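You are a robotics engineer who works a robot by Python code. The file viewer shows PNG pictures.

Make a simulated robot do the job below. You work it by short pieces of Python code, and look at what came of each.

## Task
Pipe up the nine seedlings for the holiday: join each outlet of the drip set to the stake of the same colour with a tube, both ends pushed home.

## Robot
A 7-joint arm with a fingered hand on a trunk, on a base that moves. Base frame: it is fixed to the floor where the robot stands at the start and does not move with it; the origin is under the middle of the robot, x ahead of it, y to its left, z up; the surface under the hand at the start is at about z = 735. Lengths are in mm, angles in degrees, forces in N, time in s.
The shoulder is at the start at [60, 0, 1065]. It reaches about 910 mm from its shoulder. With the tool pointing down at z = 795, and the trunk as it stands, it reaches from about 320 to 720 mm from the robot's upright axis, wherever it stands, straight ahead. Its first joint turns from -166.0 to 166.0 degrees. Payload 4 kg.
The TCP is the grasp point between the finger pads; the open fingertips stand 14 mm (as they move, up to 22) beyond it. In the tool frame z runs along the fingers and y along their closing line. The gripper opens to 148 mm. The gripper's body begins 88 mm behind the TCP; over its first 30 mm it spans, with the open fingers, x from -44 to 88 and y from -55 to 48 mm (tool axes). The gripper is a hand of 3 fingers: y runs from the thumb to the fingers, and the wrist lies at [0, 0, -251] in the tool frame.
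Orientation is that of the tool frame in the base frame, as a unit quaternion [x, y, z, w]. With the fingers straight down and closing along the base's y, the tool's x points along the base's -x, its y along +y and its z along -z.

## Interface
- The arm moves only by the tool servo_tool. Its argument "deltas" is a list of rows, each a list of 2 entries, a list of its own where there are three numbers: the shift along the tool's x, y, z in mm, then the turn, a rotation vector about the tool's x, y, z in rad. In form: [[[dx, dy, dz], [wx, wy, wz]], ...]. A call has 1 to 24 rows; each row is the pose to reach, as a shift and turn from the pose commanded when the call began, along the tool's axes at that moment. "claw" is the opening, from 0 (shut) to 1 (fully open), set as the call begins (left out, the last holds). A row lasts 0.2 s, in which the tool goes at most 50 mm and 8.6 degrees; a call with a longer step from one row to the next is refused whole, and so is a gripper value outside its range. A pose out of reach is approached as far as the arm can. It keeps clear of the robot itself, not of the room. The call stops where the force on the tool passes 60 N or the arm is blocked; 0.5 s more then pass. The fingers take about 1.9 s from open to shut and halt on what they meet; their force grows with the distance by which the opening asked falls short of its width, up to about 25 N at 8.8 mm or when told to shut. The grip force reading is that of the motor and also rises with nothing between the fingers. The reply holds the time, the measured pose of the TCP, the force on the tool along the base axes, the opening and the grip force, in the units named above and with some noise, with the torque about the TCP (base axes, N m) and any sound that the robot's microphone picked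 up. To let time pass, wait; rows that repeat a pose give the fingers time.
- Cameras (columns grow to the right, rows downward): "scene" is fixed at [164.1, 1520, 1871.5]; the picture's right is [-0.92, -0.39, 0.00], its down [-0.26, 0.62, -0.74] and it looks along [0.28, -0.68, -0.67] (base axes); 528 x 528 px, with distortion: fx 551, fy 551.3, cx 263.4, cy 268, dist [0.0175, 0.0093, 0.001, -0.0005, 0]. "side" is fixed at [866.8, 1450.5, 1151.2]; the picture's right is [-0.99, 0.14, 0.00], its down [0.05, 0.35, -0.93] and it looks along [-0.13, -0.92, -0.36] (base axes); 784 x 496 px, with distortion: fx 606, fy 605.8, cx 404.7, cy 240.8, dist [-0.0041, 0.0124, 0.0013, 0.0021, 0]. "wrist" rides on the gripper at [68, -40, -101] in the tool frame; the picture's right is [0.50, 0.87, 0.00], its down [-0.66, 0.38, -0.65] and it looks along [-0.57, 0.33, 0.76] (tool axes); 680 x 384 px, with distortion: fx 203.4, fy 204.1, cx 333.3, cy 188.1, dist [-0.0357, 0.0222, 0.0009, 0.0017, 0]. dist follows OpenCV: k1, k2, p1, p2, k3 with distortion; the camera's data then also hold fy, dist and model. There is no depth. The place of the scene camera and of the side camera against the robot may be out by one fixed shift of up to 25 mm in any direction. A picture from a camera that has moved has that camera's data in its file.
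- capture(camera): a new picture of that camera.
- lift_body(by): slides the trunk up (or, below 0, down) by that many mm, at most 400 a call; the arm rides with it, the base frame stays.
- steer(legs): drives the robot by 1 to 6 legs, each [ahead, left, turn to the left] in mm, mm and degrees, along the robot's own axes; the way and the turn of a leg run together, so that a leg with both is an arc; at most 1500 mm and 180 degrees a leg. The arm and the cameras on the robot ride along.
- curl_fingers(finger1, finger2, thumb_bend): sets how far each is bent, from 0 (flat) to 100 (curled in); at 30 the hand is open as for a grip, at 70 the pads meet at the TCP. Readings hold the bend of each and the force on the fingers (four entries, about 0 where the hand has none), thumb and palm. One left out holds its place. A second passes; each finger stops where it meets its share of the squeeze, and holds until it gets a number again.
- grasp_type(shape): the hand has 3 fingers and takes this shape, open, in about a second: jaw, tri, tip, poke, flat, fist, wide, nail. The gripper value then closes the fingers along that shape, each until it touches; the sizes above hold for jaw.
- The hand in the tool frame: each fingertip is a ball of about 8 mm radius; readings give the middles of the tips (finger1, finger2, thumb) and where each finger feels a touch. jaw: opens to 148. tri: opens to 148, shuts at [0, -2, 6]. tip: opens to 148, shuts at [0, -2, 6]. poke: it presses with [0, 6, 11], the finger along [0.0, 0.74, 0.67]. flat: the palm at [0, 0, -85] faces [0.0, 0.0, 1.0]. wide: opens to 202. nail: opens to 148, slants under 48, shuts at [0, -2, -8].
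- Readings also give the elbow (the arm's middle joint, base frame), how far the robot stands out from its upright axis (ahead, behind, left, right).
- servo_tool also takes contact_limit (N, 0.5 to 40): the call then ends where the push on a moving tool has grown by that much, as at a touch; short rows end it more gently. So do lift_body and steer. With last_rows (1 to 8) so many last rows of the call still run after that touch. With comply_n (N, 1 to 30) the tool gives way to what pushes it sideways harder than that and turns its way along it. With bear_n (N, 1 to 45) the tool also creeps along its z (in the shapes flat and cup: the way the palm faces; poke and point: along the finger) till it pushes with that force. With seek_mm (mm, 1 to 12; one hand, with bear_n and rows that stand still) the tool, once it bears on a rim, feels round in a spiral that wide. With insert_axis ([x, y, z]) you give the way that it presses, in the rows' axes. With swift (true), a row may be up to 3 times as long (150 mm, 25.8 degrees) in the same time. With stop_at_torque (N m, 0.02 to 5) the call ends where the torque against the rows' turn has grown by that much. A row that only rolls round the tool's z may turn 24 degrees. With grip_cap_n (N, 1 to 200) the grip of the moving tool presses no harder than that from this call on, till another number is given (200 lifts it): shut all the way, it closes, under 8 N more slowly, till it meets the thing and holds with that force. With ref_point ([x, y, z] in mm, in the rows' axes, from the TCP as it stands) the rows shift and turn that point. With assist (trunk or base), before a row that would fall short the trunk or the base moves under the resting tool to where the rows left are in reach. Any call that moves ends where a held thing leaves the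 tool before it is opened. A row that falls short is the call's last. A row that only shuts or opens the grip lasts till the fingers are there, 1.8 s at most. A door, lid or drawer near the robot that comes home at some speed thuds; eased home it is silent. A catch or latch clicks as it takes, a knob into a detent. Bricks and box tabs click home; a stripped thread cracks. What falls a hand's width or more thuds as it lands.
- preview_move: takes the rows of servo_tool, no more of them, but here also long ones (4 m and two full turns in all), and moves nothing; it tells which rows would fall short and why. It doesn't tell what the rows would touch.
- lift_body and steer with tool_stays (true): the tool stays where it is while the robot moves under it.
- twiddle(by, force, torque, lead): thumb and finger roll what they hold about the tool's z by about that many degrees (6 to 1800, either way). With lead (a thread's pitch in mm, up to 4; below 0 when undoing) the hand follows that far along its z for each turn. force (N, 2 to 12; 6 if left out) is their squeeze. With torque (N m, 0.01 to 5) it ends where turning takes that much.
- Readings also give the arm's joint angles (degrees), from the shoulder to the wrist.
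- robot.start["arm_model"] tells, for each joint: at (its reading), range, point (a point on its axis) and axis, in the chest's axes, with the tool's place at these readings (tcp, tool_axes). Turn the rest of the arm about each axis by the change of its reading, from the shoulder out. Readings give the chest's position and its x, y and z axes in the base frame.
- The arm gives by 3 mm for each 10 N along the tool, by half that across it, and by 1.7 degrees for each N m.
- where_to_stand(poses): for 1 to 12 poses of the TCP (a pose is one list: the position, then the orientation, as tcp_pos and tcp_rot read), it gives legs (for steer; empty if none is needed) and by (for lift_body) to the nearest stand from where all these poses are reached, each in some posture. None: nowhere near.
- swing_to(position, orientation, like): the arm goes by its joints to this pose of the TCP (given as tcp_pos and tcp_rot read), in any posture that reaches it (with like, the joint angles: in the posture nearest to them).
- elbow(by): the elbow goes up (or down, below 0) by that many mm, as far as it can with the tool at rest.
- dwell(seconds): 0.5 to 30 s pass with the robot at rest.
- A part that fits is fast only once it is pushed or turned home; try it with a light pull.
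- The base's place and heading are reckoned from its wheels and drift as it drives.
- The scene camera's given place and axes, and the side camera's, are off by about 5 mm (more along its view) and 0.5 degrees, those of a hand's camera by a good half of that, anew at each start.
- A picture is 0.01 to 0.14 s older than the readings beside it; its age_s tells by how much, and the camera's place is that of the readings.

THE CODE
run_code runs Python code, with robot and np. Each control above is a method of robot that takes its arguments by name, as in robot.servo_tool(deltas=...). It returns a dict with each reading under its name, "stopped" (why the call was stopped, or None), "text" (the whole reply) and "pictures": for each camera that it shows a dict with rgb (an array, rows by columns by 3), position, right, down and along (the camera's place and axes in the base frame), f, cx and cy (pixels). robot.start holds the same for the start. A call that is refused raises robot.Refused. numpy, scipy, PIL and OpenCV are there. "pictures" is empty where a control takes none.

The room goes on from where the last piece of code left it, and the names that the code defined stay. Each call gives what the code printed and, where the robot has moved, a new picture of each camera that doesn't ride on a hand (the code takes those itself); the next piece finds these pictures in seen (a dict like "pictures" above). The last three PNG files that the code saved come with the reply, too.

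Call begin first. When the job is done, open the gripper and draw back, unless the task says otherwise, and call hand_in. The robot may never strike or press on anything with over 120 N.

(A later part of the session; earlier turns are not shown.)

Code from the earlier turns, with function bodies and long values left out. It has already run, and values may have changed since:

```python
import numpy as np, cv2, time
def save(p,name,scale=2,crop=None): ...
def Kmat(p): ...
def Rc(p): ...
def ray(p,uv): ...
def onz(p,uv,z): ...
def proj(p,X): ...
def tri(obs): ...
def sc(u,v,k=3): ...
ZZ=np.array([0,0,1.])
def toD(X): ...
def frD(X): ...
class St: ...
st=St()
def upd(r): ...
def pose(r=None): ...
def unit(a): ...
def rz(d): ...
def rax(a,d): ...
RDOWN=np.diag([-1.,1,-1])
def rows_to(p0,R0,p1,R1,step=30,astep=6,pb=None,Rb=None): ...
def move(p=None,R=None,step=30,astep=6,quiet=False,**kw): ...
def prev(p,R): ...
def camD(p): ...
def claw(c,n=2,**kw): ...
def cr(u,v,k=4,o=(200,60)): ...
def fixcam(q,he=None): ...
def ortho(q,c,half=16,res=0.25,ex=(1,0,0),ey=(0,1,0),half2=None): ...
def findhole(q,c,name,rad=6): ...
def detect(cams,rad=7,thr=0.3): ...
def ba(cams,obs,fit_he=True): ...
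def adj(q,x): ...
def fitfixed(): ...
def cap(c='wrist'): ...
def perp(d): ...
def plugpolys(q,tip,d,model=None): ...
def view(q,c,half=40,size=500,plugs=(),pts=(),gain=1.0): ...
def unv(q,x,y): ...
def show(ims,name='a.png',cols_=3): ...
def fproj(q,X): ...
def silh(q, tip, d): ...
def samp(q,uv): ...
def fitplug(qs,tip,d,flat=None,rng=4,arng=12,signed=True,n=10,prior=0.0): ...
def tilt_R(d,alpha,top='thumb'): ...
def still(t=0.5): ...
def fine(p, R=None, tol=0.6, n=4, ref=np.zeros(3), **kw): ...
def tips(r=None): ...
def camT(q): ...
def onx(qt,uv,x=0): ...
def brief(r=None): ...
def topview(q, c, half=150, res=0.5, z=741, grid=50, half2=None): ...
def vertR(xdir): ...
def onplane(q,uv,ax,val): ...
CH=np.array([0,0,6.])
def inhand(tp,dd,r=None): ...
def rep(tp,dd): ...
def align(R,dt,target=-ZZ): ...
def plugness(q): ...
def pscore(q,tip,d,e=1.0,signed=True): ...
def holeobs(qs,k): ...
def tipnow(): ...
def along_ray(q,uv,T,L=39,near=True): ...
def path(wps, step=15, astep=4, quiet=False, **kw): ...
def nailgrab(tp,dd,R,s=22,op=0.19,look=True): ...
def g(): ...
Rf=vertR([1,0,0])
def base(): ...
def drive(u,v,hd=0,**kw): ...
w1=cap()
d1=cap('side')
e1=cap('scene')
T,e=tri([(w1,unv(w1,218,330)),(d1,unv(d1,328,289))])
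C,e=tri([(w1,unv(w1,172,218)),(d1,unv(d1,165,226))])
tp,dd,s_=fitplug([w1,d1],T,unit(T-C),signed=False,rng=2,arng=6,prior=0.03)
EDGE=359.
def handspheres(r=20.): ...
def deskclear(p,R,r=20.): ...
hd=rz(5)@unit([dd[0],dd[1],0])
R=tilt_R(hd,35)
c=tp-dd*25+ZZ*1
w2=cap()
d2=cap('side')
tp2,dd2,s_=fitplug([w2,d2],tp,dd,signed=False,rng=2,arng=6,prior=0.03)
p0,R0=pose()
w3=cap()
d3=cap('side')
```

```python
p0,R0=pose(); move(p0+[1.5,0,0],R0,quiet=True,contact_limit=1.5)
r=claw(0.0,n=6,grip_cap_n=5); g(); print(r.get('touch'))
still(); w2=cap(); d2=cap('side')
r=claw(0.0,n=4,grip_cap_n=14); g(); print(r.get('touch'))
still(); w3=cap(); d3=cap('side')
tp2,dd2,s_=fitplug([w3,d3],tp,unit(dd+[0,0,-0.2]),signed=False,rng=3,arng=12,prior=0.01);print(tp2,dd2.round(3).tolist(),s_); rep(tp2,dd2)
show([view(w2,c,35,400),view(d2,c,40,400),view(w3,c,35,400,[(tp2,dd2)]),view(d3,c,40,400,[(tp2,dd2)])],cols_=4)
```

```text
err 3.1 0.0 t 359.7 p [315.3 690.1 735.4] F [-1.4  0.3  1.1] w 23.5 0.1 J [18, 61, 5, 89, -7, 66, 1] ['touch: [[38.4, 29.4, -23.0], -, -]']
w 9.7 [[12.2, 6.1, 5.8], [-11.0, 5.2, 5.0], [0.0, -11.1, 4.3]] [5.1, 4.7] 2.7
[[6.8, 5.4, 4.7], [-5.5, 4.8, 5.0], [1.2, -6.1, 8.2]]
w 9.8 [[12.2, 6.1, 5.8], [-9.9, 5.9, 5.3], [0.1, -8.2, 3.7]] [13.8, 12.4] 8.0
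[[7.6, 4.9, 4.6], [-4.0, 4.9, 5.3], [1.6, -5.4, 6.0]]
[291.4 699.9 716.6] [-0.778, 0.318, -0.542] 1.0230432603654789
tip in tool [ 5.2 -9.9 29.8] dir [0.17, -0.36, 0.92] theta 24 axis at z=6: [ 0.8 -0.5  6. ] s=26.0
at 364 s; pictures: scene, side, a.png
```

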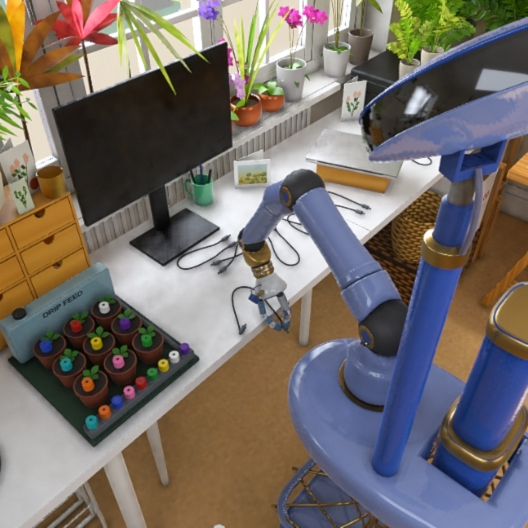

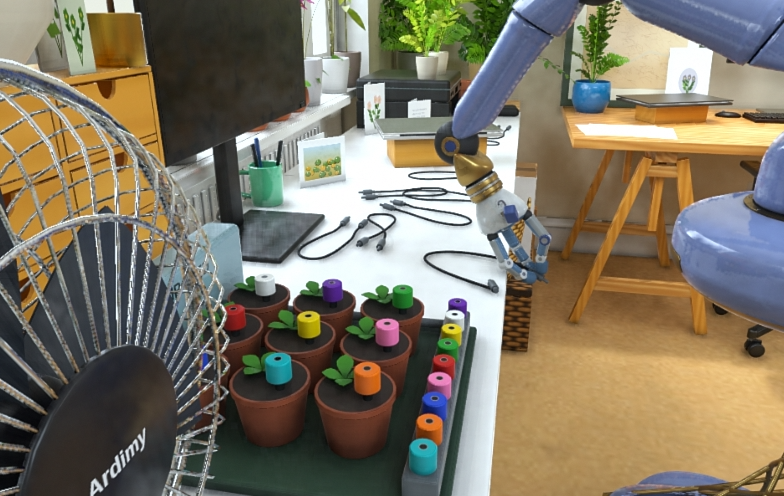

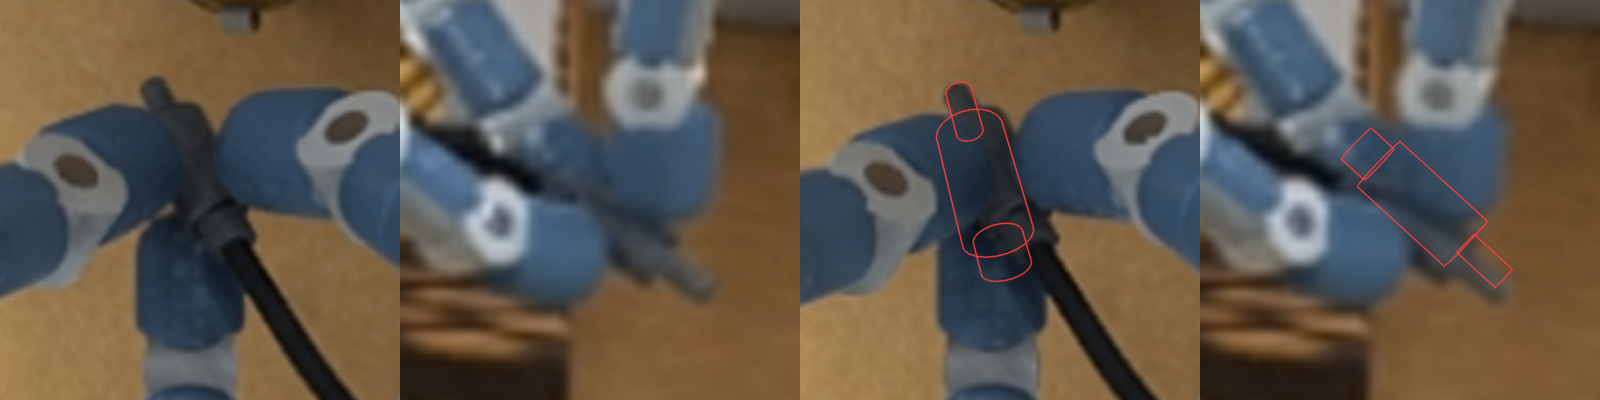

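```python
T,e=tri([(w3,unv(w3,157,87)),(d3,unv(d3,302,293))]);print(T,e)
C=along_ray(w3,unv(w3,238,243),T); print(C); rep(T,unit(T-C))
tp,dd=T,unit(T-C)
p0,R0=pose()
tch=[p0+R0@np.array(t) for t in st.r['touch']]
show([view(w3,c,25,600,[(tp,dd)],tch,gain=1.5),view(d3,c,30,600,[(tp,dd)],tch,gain=1.2)],cols_=4)
print(st.r['bend'])
```

```text
[290.5 699.6 713.8] [array([1.4, 0.2]), array([ 0.5, -0.3])]
[323.5 692.1 733.1]
tip in tool [ 4.8 -8.9 32.6] dir [0.04, -0.42, 0.9] theta 25 axis at z=6: [3.7 3.5 6. ] s=29.4
[67.0, 68.0, 68.0]
at 364 s; pictures: a.png
```

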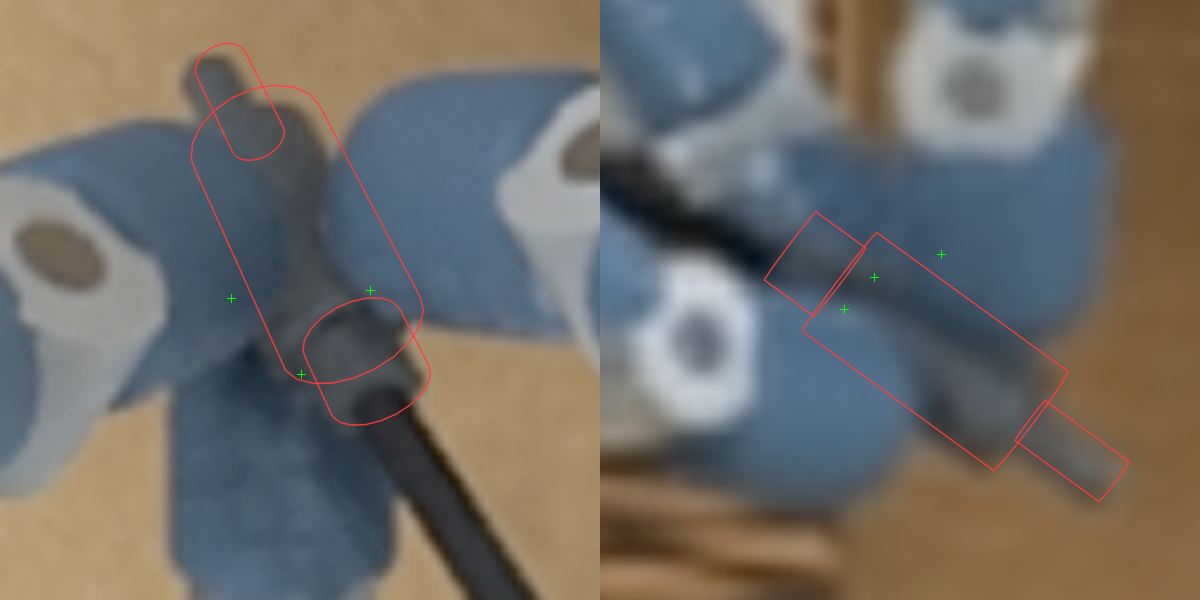

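```python
claw(0.17,n=2,grip_cap_n=200); g()
r=upd(robot.curl_fingers(thumb_bend=58)); g()
p0,R0=pose(); move(p0+[-1,0,-2.0],R0,quiet=True,contact_limit=1.5)
r=upd(robot.curl_fingers(finger1=66.5,finger2=66.5)); g(); print(r['bend'],r.get('touch'))
r=upd(robot.curl_fingers(finger1=68.5,finger2=68.5)); g(); print(r['bend'],r.get('touch'))
still(); w2=cap(); d2=cap('side')
show([view(w2,c,30,500,gain=1.4),view(d2,c,35,500)],cols_=4)
```

```text
w 25.3 [[18.0, 9.6, 6.6], [-18.1, 10.3, 6.3], [-0.1, -20.1, 6.2]] [0.7, 0.0] 0.0
w 30.9 [[18.0, 9.6, 6.6], [-18.1, 10.3, 6.3], [0.0, -32.3, 6.2]] [1.1, 0.0] 0.0
w 26.3 [[11.0, 6.8, 6.4], [-13.8, 8.6, 5.4], [0.0, -32.3, 6.2]] [0.0, 0.0] 0.1
[67.0, 66.0, 57.0] None
w 23.9 [[10.4, 6.2, 6.0], [-9.0, 6.2, 6.3], [0.0, -32.3, 6.2]] [0.0, 0.0] 0.1
[68.0, 68.0, 57.0] None
at 369 s; pictures: scene, side, a.png
```

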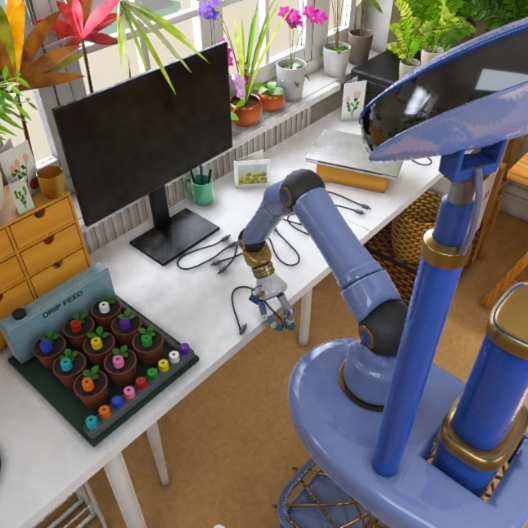

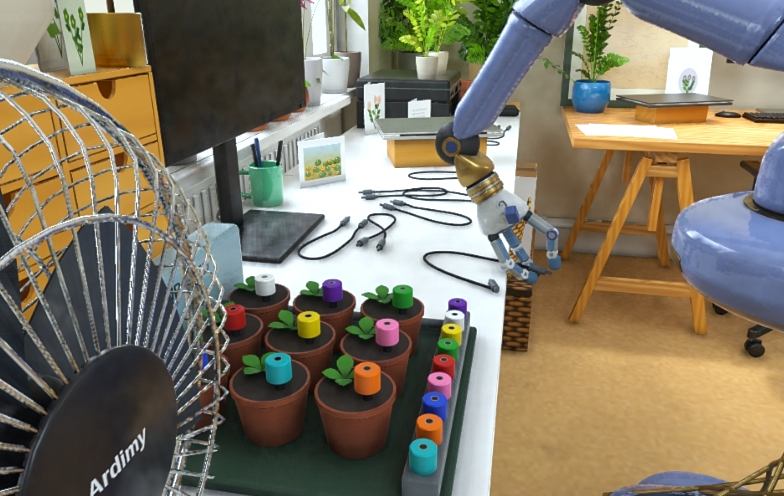

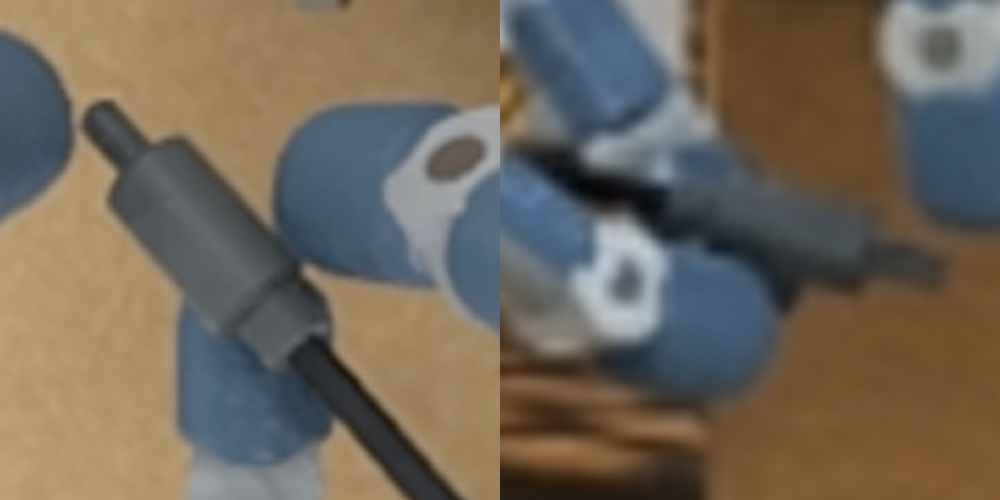

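```python
ims=[];ims2=[]
for b in(62,65,67.5):
    r=upd(robot.curl_fingers(thumb_bend=b)); g(); print(r['bend'],r.get('touch'))
    w2=cap(); d2=cap('side'); ims.append(view(w2,c,30,350,gain=1.4)); ims2.append(view(d2,c,35,350))
r=claw(0.0,n=4,grip_cap_n=10); g(); print(r['bend'],r.get('touch'))
w2=cap(); d2=cap('side'); ims.append(view(w2,c,30,350,gain=1.4)); ims2.append(view(d2,c,35,350))
show(ims+ims2,cols_=4)
```

```text
w 15.9 [[10.4, 6.2, 6.0], [-9.0, 6.2, 6.3], [-0.2, -22.4, 6.6]] [0.0, 0.0] 0.1
[68.0, 68.0, 62.0] None
w 10.3 [[8.9, 4.0, 6.5], [-9.2, 4.3, 5.9], [0.1, -18.6, 4.3]] [0.6, 0.7] 0.7
[69.0, 69.0, 63.0] [[4.9, 0.5, 2.5], [-3.7, 0.7, 1.2], [-0.2, -13.3, 6.3]]
w 9.2 [[13.5, 6.3, 6.4], [-11.8, 7.6, 7.1], [-0.1, -15.3, 4.5]] [3.0, 3.0] 0.0
[66.0, 66.0, 65.0] [[6.0, 4.8, 5.1], [-6.1, 5.3, 5.9], None]
w 7.1 [[11.8, 7.1, 4.4], [-8.6, 3.8, 3.9], [-0.8, -4.2, 3.7]] [3.2, 0.0] 0.1
[68.0, 70.0, 72.0] [[6.2, 5.5, 4.5], None, None]
at 377 s; pictures: scene, side, a.png
```

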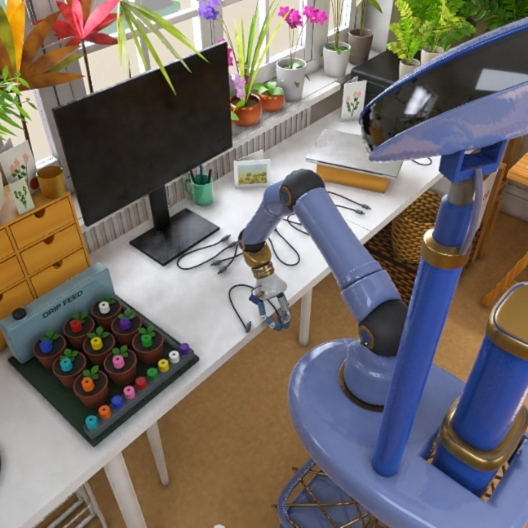

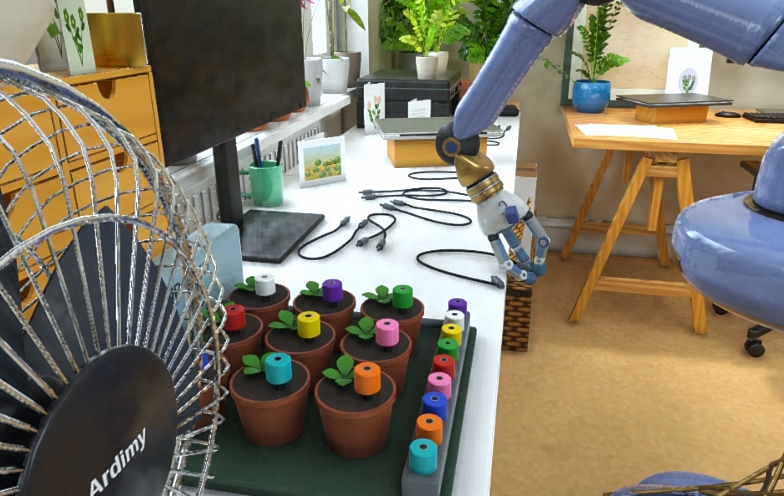

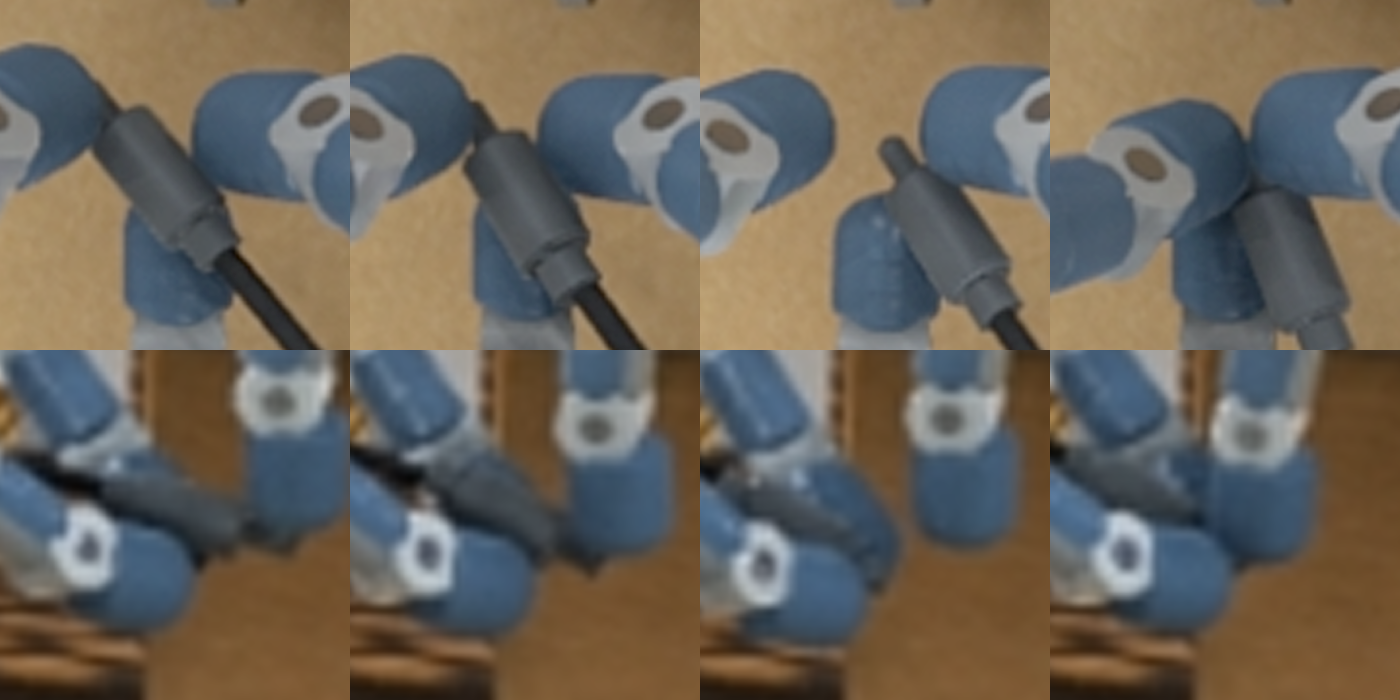

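```python
claw(0.25,n=2,grip_cap_n=200)
p0,R0=pose()
path([(p0+[-8,0,15],None),(p0+[0,0,70],None)],step=8,quiet=True)
upd(robot.grasp_type(shape='jaw'))
path([([400,720,850],RDOWN@rz(30))],step=20,astep=6,quiet=True)
still(); w1=cap(); d1=cap('side'); e1=cap('scene')
show([topview(w1,[420,730],150,0.6),view(d1,[400,720,735],130,501),topview(e1,[420,730],150,0.6)],cols_=4)
```

```text
at 390 s; pictures: scene, side, a.png
```

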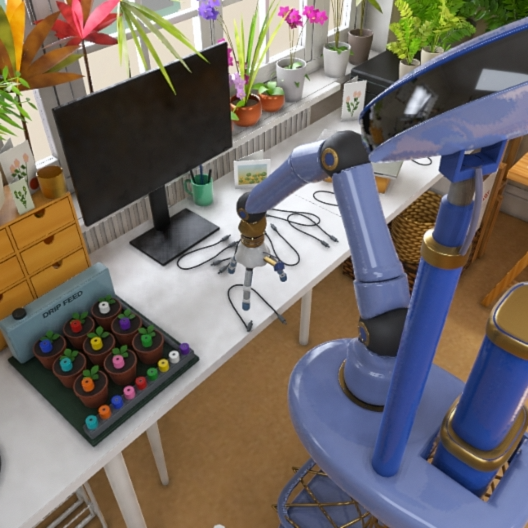

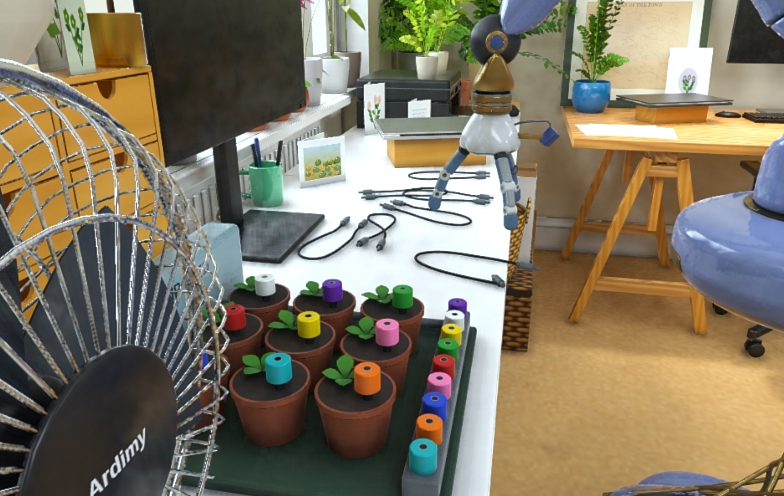

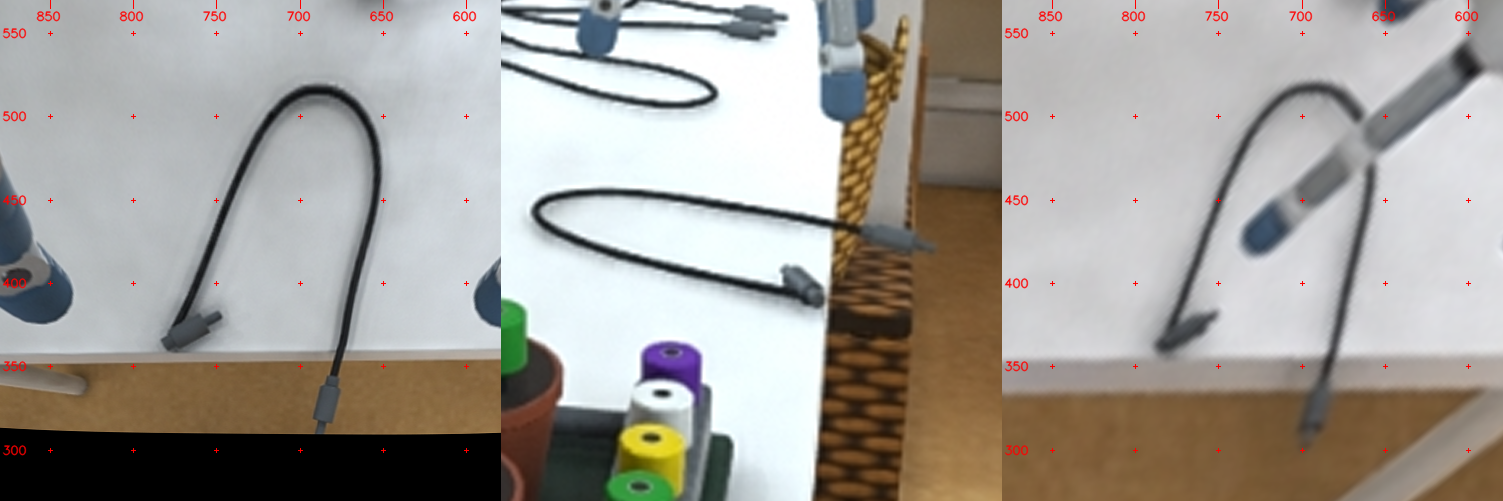

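```python
tp,dd,s_=fitplug([w1,d1],[305,690,734],[-0.97,0.22,-0.05],signed=False,rng=4,arng=9,prior=0.01);print(tp,dd.round(3).tolist(),s_)
im=[view(d1,tp-dd*19,35,400,[(tp,dd)]),view(w1,tp-dd*19,35,400,[(tp,dd)])]
R=vertR(-dd); R=rax(R[:,1],0)@R
R=align(R,np.array([0,0,1.]),unit([np.sin(np.radians(10)),0,-np.cos(np.radians(10))]))
NT=np.array([0,-3.5,-10.])
c=tp-dd*21
upd(robot.grasp_type(shape='nail')); claw(0.19)
path([(c+[0,0,90]-R@NT,R),(c+[0,0,25]-R@NT,R)],step=20,astep=6,quiet=True)
still(); w2=cap(); d2=cap('side')
tp2,dd2,s_=fitplug([w2,d2],tp,dd,signed=False,rng=2,arng=6,prior=0.03);print(tp2,dd2.round(3).tolist(),s_)
im+=[view(w2,c,45,400,[(tp2,dd2)])]
show(im,cols_=4)
```

```text
[308.2 687.7 731.2] [-0.97, 0.232, -0.078] 2.204593416470676
[307.3 689.3 731.4] [-0.972, 0.236, -0.013] 1.8731775132634894
at 401 s; pictures: scene, side, a.png
```

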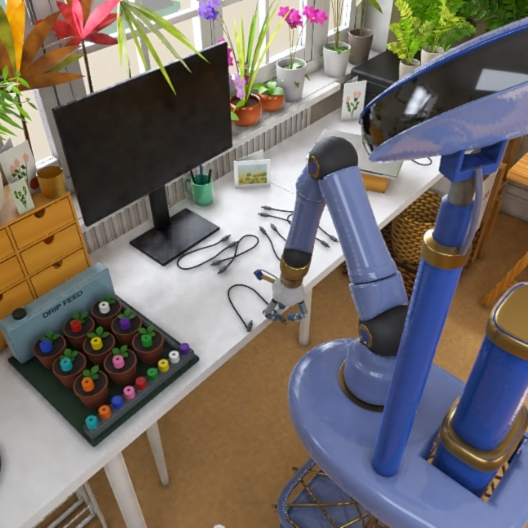

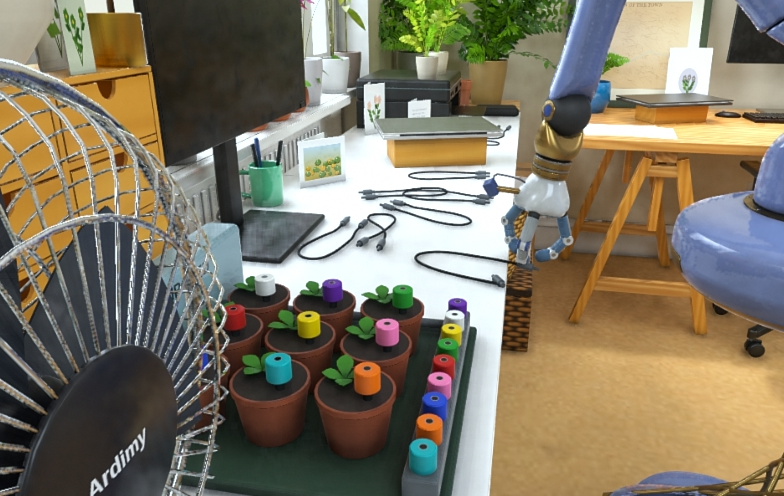

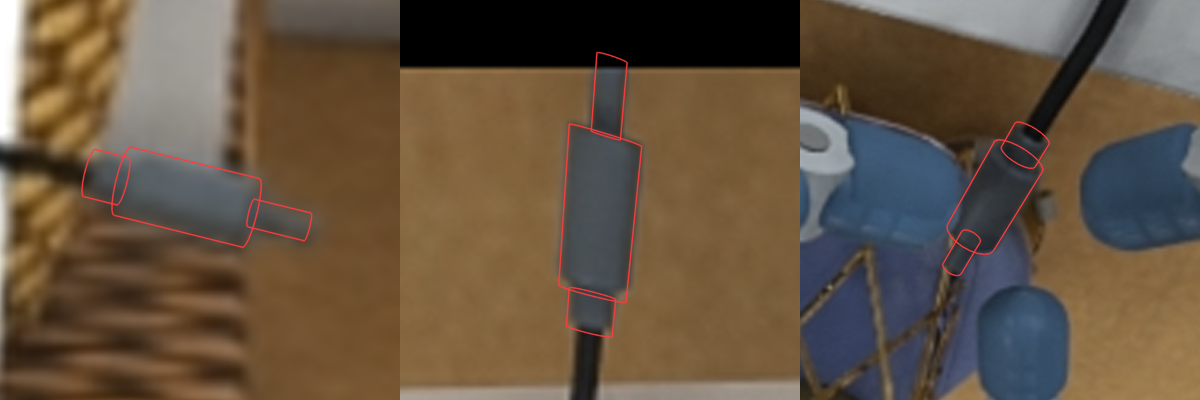

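```python
c=tp2-dd2*21+[0,0,0.5]
fine(c+[0,0,14],R,ref=NT)
p0,R0=pose(); move(p0+[0,0,-14],R0,step=3,contact_limit=2,quiet=True); print(pose()[0]+R@NT-c)
claw(0.0,n=6,grip_cap_n=5); claw(0.0,n=2,grip_cap_n=8); g()
if st.r['gripper_width']>9:
    p0,R0=pose(); Rv=vertR(-dd)
    ok=path([(p0+[0,0,12],None),(p0+[30,0,20],Rv),([410,680,748],rz(25)@Rv),([410,660,748],rz(68)@Rv),([395,650,746],rz(68)@Rv)],step=8,astep=3); g()
still(); w1=cap(); d1=cap('side'); e1=cap('scene')
show([topview(w1,[420,730],150,0.6),view(d1,[380,720,735],130,501),topview(e1,[420,730],150,0.6)],cols_=4)
```

```text
err 3.4 0.2 t 405.1 p [329.4 680.8 724.2] F [-0.1  0.7  0.4] w 28.1 0.2 J [25, 43, 6, 129, 36, -1, 46] []
[ 0.8 -0.2  2. ]
w 14.8 [[12.8, 7.3, -9.9], [-11.3, 5.2, -8.1], [0.1, -14.4, -8.9]] [3.3, 1.8] 4.8
PATH FAIL err 15.2 29.8 t 411.4 p [401.1 680.3 747.5] F [-0.2  0.8  0. ] w 0.1 7.5 J [3, 48, -16, 107, 25, 29, 48] ['stopped in row 15: the held thing left the tool; the commanded pose is now the measured one']
w 0.1 [[6.0, 3.6, -6.6], [-5.5, 2.7, -6.5], [0.2, -6.1, -5.7]] [0.0, 0.1] 0.0
at 413 s; pictures: scene, side, a.png
```

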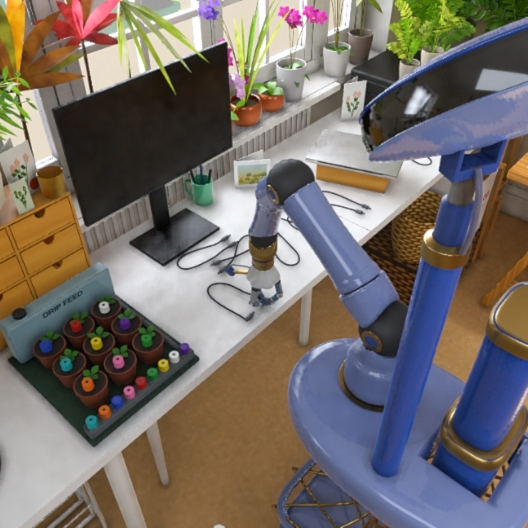

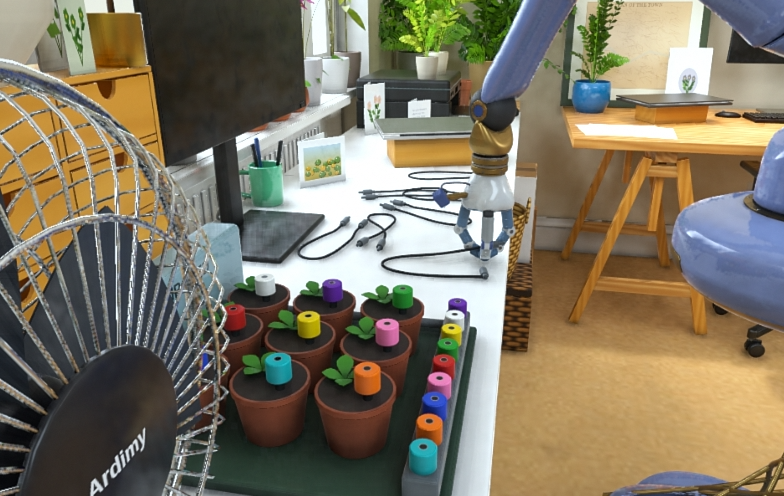

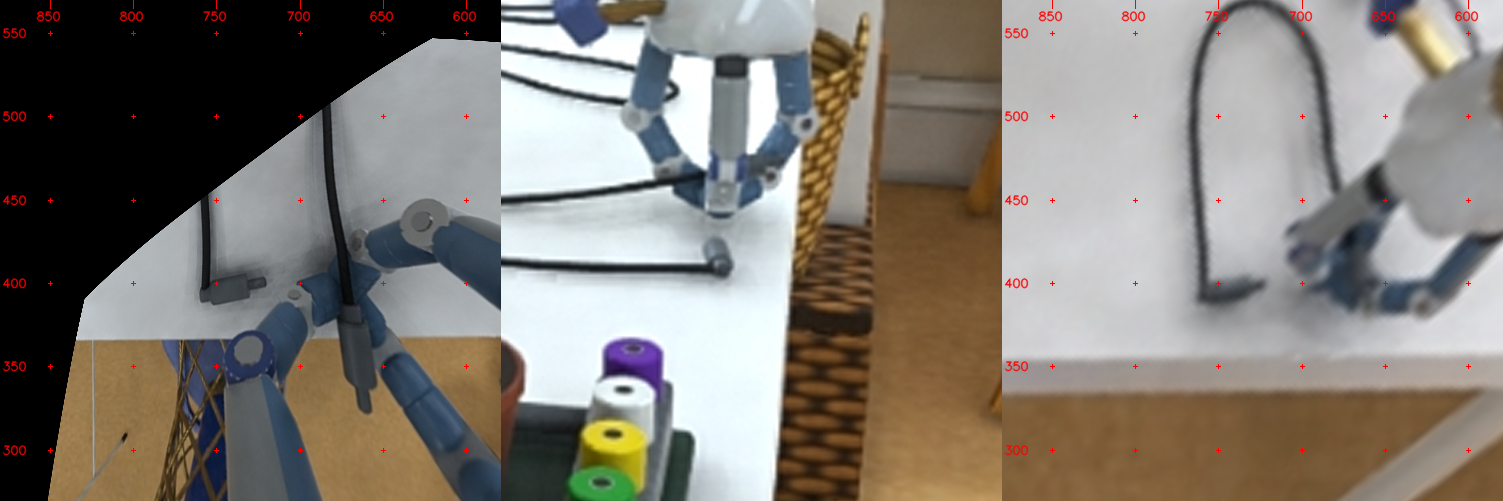

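```python
p0,R0=pose()
path([(p0+[25,0,-5],None),([432,680,738],None)],step=8,quiet=True)
claw(0.35,n=3,grip_cap_n=200)
p0,R0=pose()
path([(p0+[0,0,60],None)],step=12,quiet=True)
upd(robot.grasp_type(shape='jaw'))
path([([440,700,830],RDOWN@rz(60))],step=20,astep=6,quiet=True)
still(); w1=cap()
show([topview(w1,[460,720],150,0.5)],cols_=4)
```

```text
at 426 s; pictures: scene, side, a.png
```

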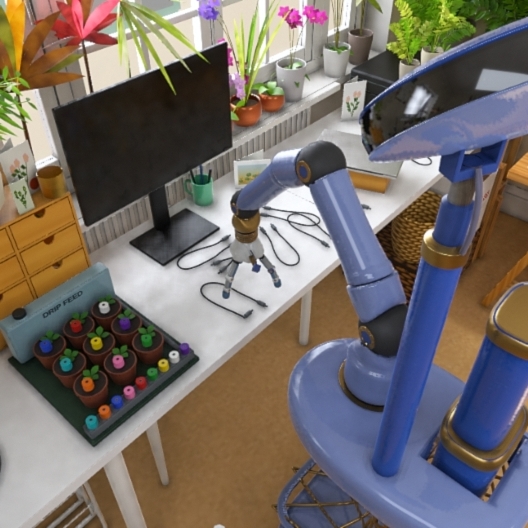

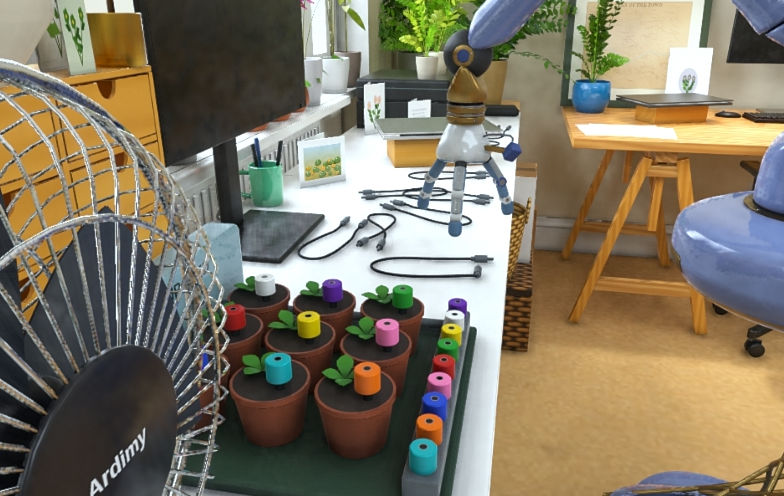

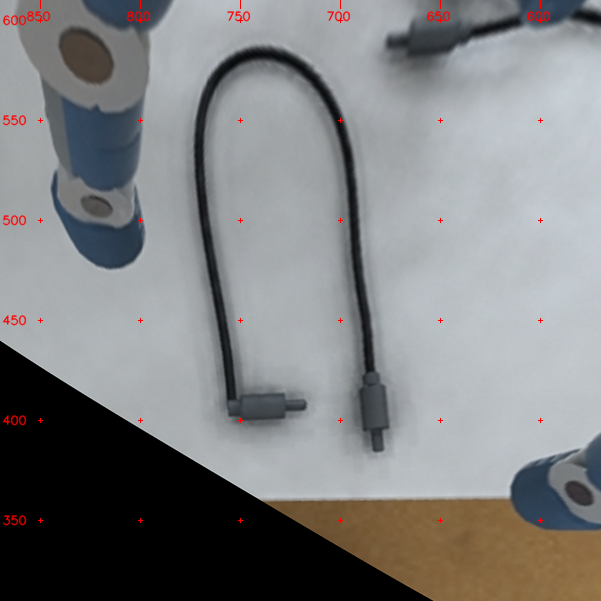

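```python
tp,dd,s_=fitplug([w1],[385,681,742],[-1,-0.07,0],flat=742);print(tp,dd.round(3).tolist(),s_)
R=vertR(dd)
ok=nailgrab(tp,dd,R,s=22,op=0.18); print(ok); brief()
if ok:
    ok=path([([440,690,746],rz(20)@R),([440,690,745],rz(50)@R),([405,665,744],rz(50)@R)],step=8,astep=3); g()
still(); w1=cap(); d1=cap('side'); e1=cap('scene')
show([topview(w1,[420,730],150,0.6),view(d1,[380,720,735],130,501),topview(e1,[420,730],150,0.6)],cols_=4)
```

```text
[384.3 681.4 742. ] [-0.995, -0.101, 0.0] 4.262919934415027
touch z 735.2 [None, None, [0.7, -21.5, -1.0]]
w 15.6 [[12.1, 7.3, -8.9], [-12.1, 6.5, -8.8], [0.4, -15.9, -9.5]] [2.3, 4.2, 0.1, 0.0, 5.6, 0.0] [[11.9, 0.7, -8.8], [-9.4, 2.3, -9.6], [0.0, -10.2, -8.1]]
True
t 441.6 p [404.9 688.7 748.1] F [0.  0.1 0. ] w 15.6 6.7 J [28, 48, 18, 106, -28, 31, -86] ['touch: [[11.9, 0.7, -8.8], [-9.4, 2.3, -9.6], [0.0, -10.2, -8.1]]']
t 446.8 p [406.6 664.6 744. ] F [-0.7  0.4 -0.6] w 14.9 6.1 J [39, 52, 29, 105, -43, 34, -128] ['touch: [[9.1, 1.1, -8.2], [-7.8, 3.1, -8.5], [1.0, -10.3, -8.6]]']
w 14.9 [[10.4, 6.6, -9.4], [-11.1, 8.4, -8.3], [0.4, -15.9, -9.5]] [2.0, 4.2] 4.9
at 447 s; pictures: scene, side, a.png
```

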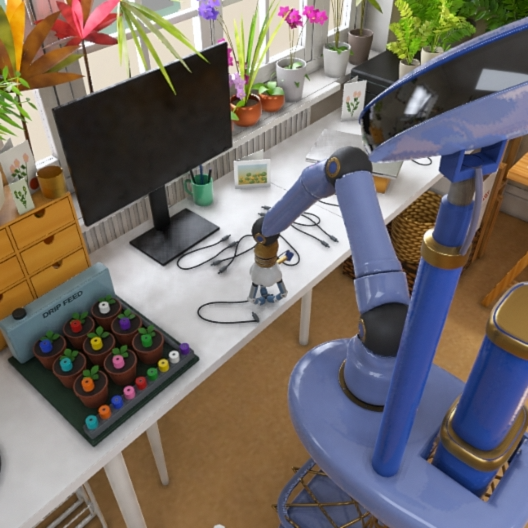

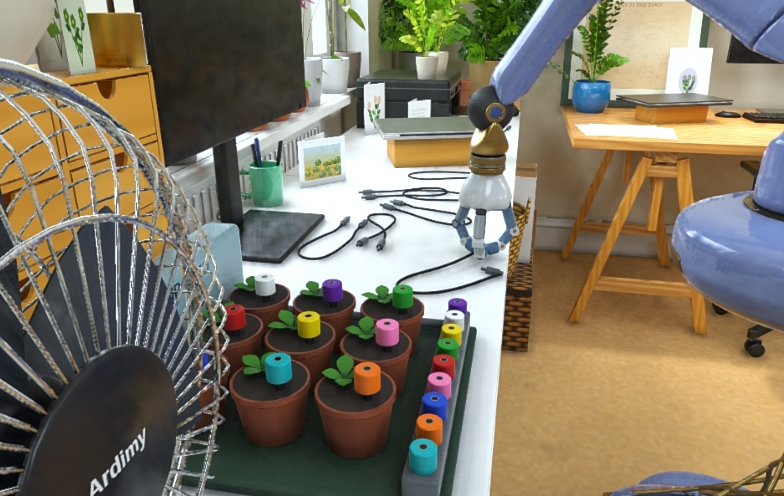

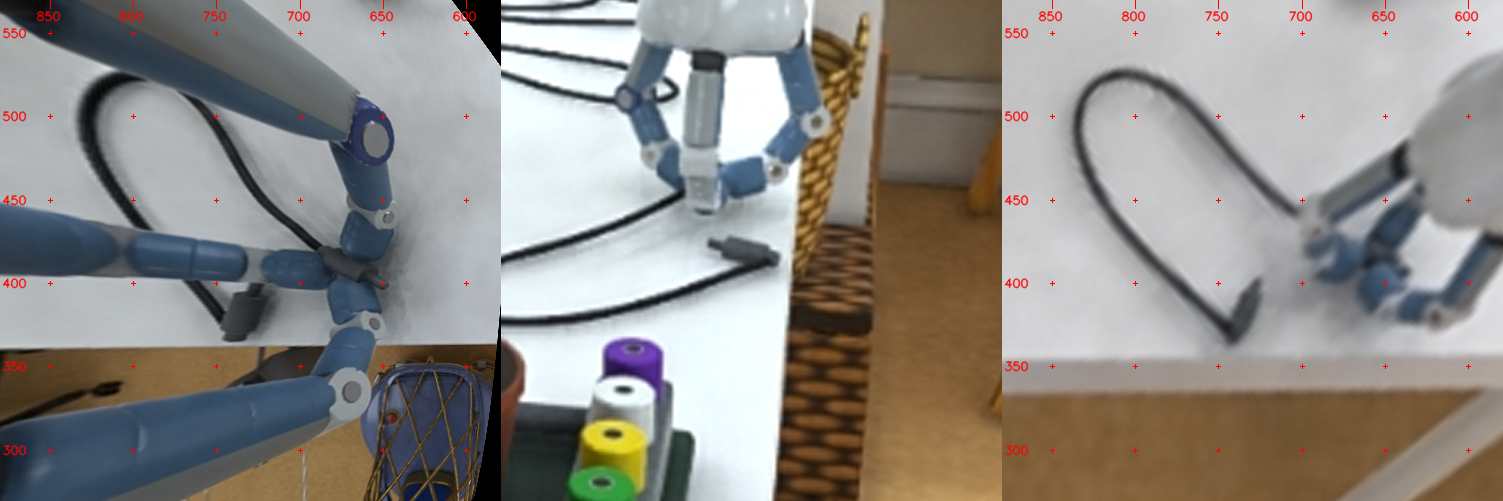

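```python
ok=path([([385,660,744],rz(62)@R),([372,660,744],rz(62)@R)],step=6,astep=3); g()
still(1.0); w1=cap(); d1=cap('side'); e1=cap('scene')
show([topview(w1,[400,730],150,0.6),view(d1,[360,720,735],130,501),topview(e1,[400,730],150,0.6)],cols_=4)
```

```text
t 449.5 p [371.4 658.8 745. ] F [-0.   0.1 -0.4] w 14.8 6.4 J [43, 50, 30, 112, -47, 32, -137] ['touch: [[9.5, 1.2, -8.4], [-8.1, 2.8, -8.3], [0.7, -9.9, -8.2]]']
w 14.8 [[10.4, 6.6, -9.4], [-11.1, 8.4, -8.3], [0.4, -15.9, -9.5]] [1.9, 4.3] 5.0
at 451 s; pictures: scene, side, a.png
```

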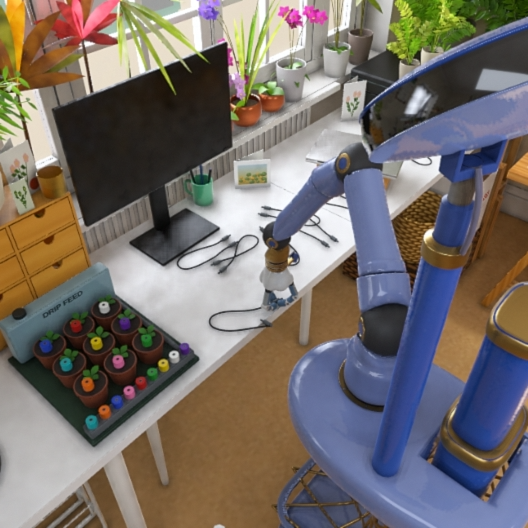

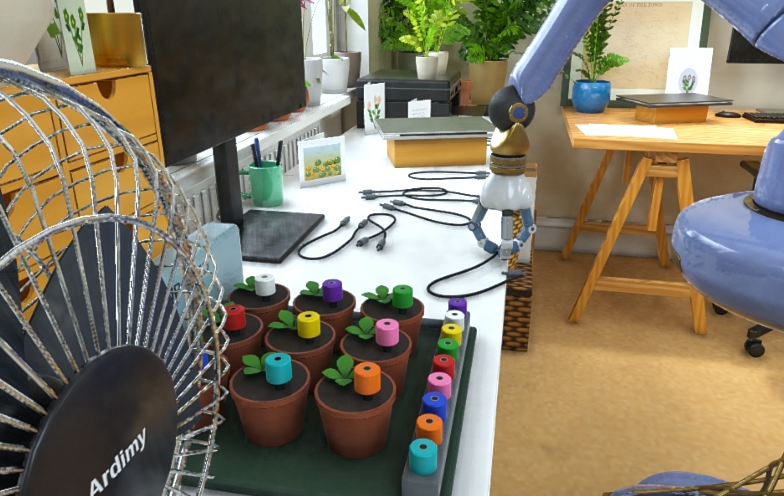

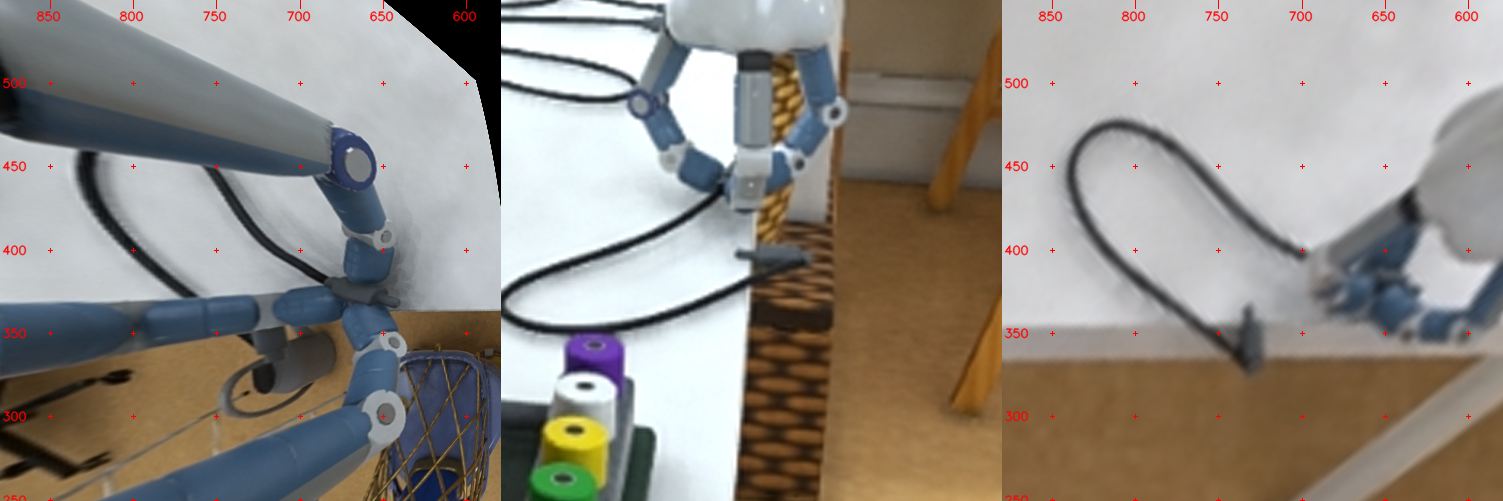

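```python
ok=path([([350,660,744],rz(62)@R)],step=6,astep=3,quiet=True); still(1.5); d0=cap('side')
ok=path([([385,648,742],rz(70)@R)],step=6,astep=3); g()
still(1.0); w1=cap(); d1=cap('side'); e1=cap('scene')
show([view(d0,[360,720,735],130,501),view(d1,[360,720,735],130,501),topview(e1,[400,730],150,0.6)],cols_=4)
```

```text
t 455.6 p [386.1 650.4 742.5] F [-0.2 -0.2 -0.3] w 14.8 6.0 J [45, 52, 32, 108, -49, 34, -146] ['touch: [[9.2, 0.9, -9.0], [-7.9, 3.0, -8.8], [1.1, -9.4, -8.3]]']
w 14.8 [[10.4, 6.6, -9.4], [-11.1, 8.4, -8.3], [0.4, -15.9, -9.5]] [1.7, 4.3] 4.8
at 457 s; pictures: scene, side, a.png
```

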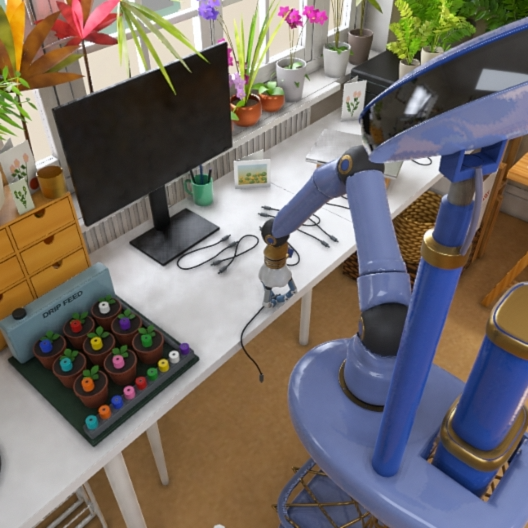

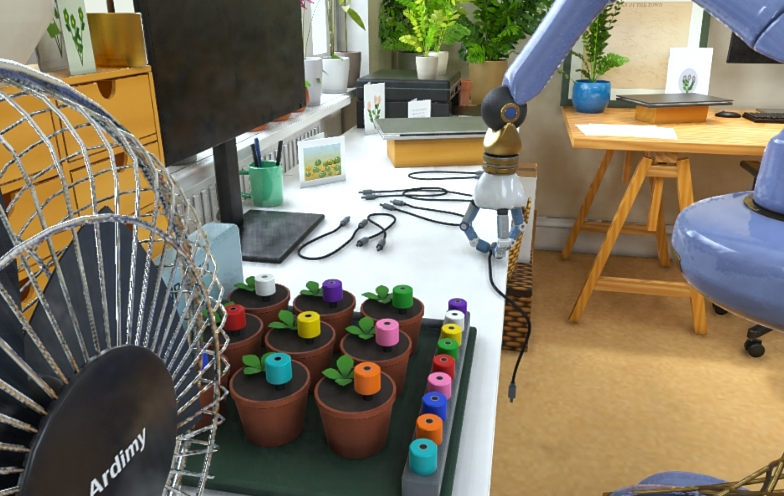

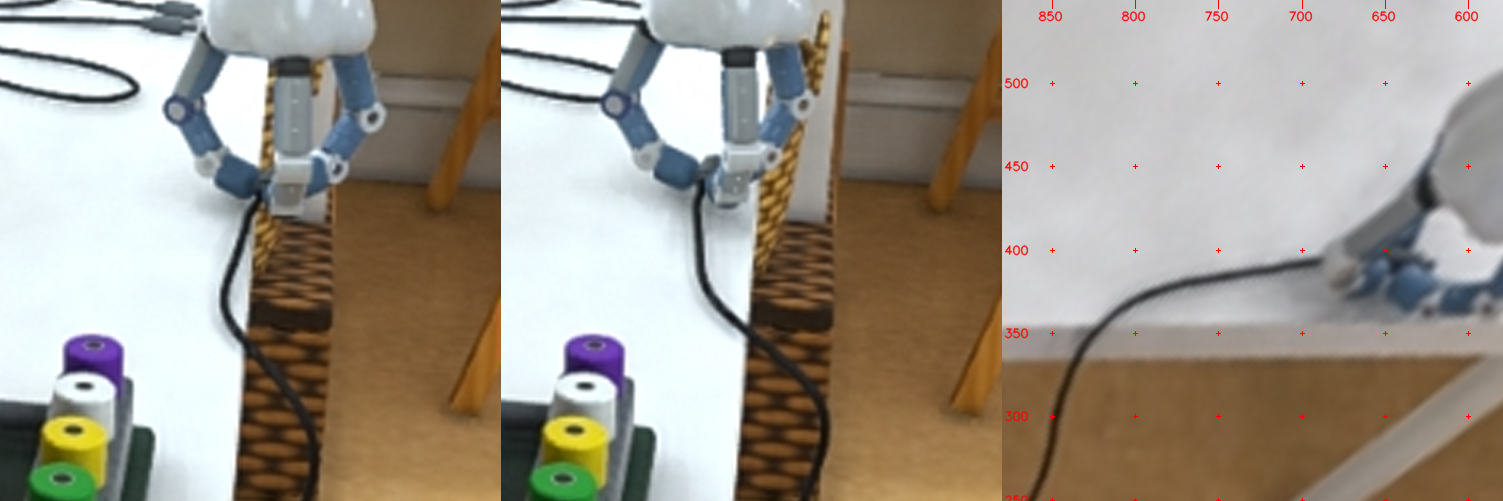

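```python
ok=path([([450,660,760],rz(85)@R),([520,660,860],rz(100)@R),([530,690,1000],rz(90)@R),([500,730,1110],rz(60)@R)],step=12,astep=3); g()
if ok: ok=path([([450,760,1110],rz(0)@R)],step=12,astep=3); g()
still(1.0); d1=cap('side'); e1=cap('scene')
show([view(d1,[480,760,900],220,400),view(e1,[480,760,900],220,400)],cols_=4)
```

```text
t 465.9 p [ 501.5  730.9 1110. ] F [0.3 0.2 0.7] w 13.1 6.5 J [39, 54, 85, 57, -57, 105, -135] ['touch: [[7.7, 1.2, -7.1], [-8.1, 1.4, -7.1], [1.1, -10.9, -7.2]]']
w 13.1 [[9.4, 6.9, -9.9], [-9.6, 7.7, -9.0], [-0.3, -16.2, -8.0]] [3.6, 3.8] 6.9
t 470.6 p [ 449.2  759.6 1110.5] F [ 0.3  0.5 -0.1] w 13.5 6.1 J [48, 42, 80, 75, -42, 94, -70] ['touch: [[9.2, 0.6, -6.8], [-7.5, 2.0, -7.2], [1.7, -10.5, -6.9]]']
w 13.5 [[10.1, 6.0, -9.6], [-10.2, 6.5, -8.5], [-0.3, -16.2, -8.0]] [4.2, 3.8] 6.9
at 472 s; pictures: scene, side, a.png
```

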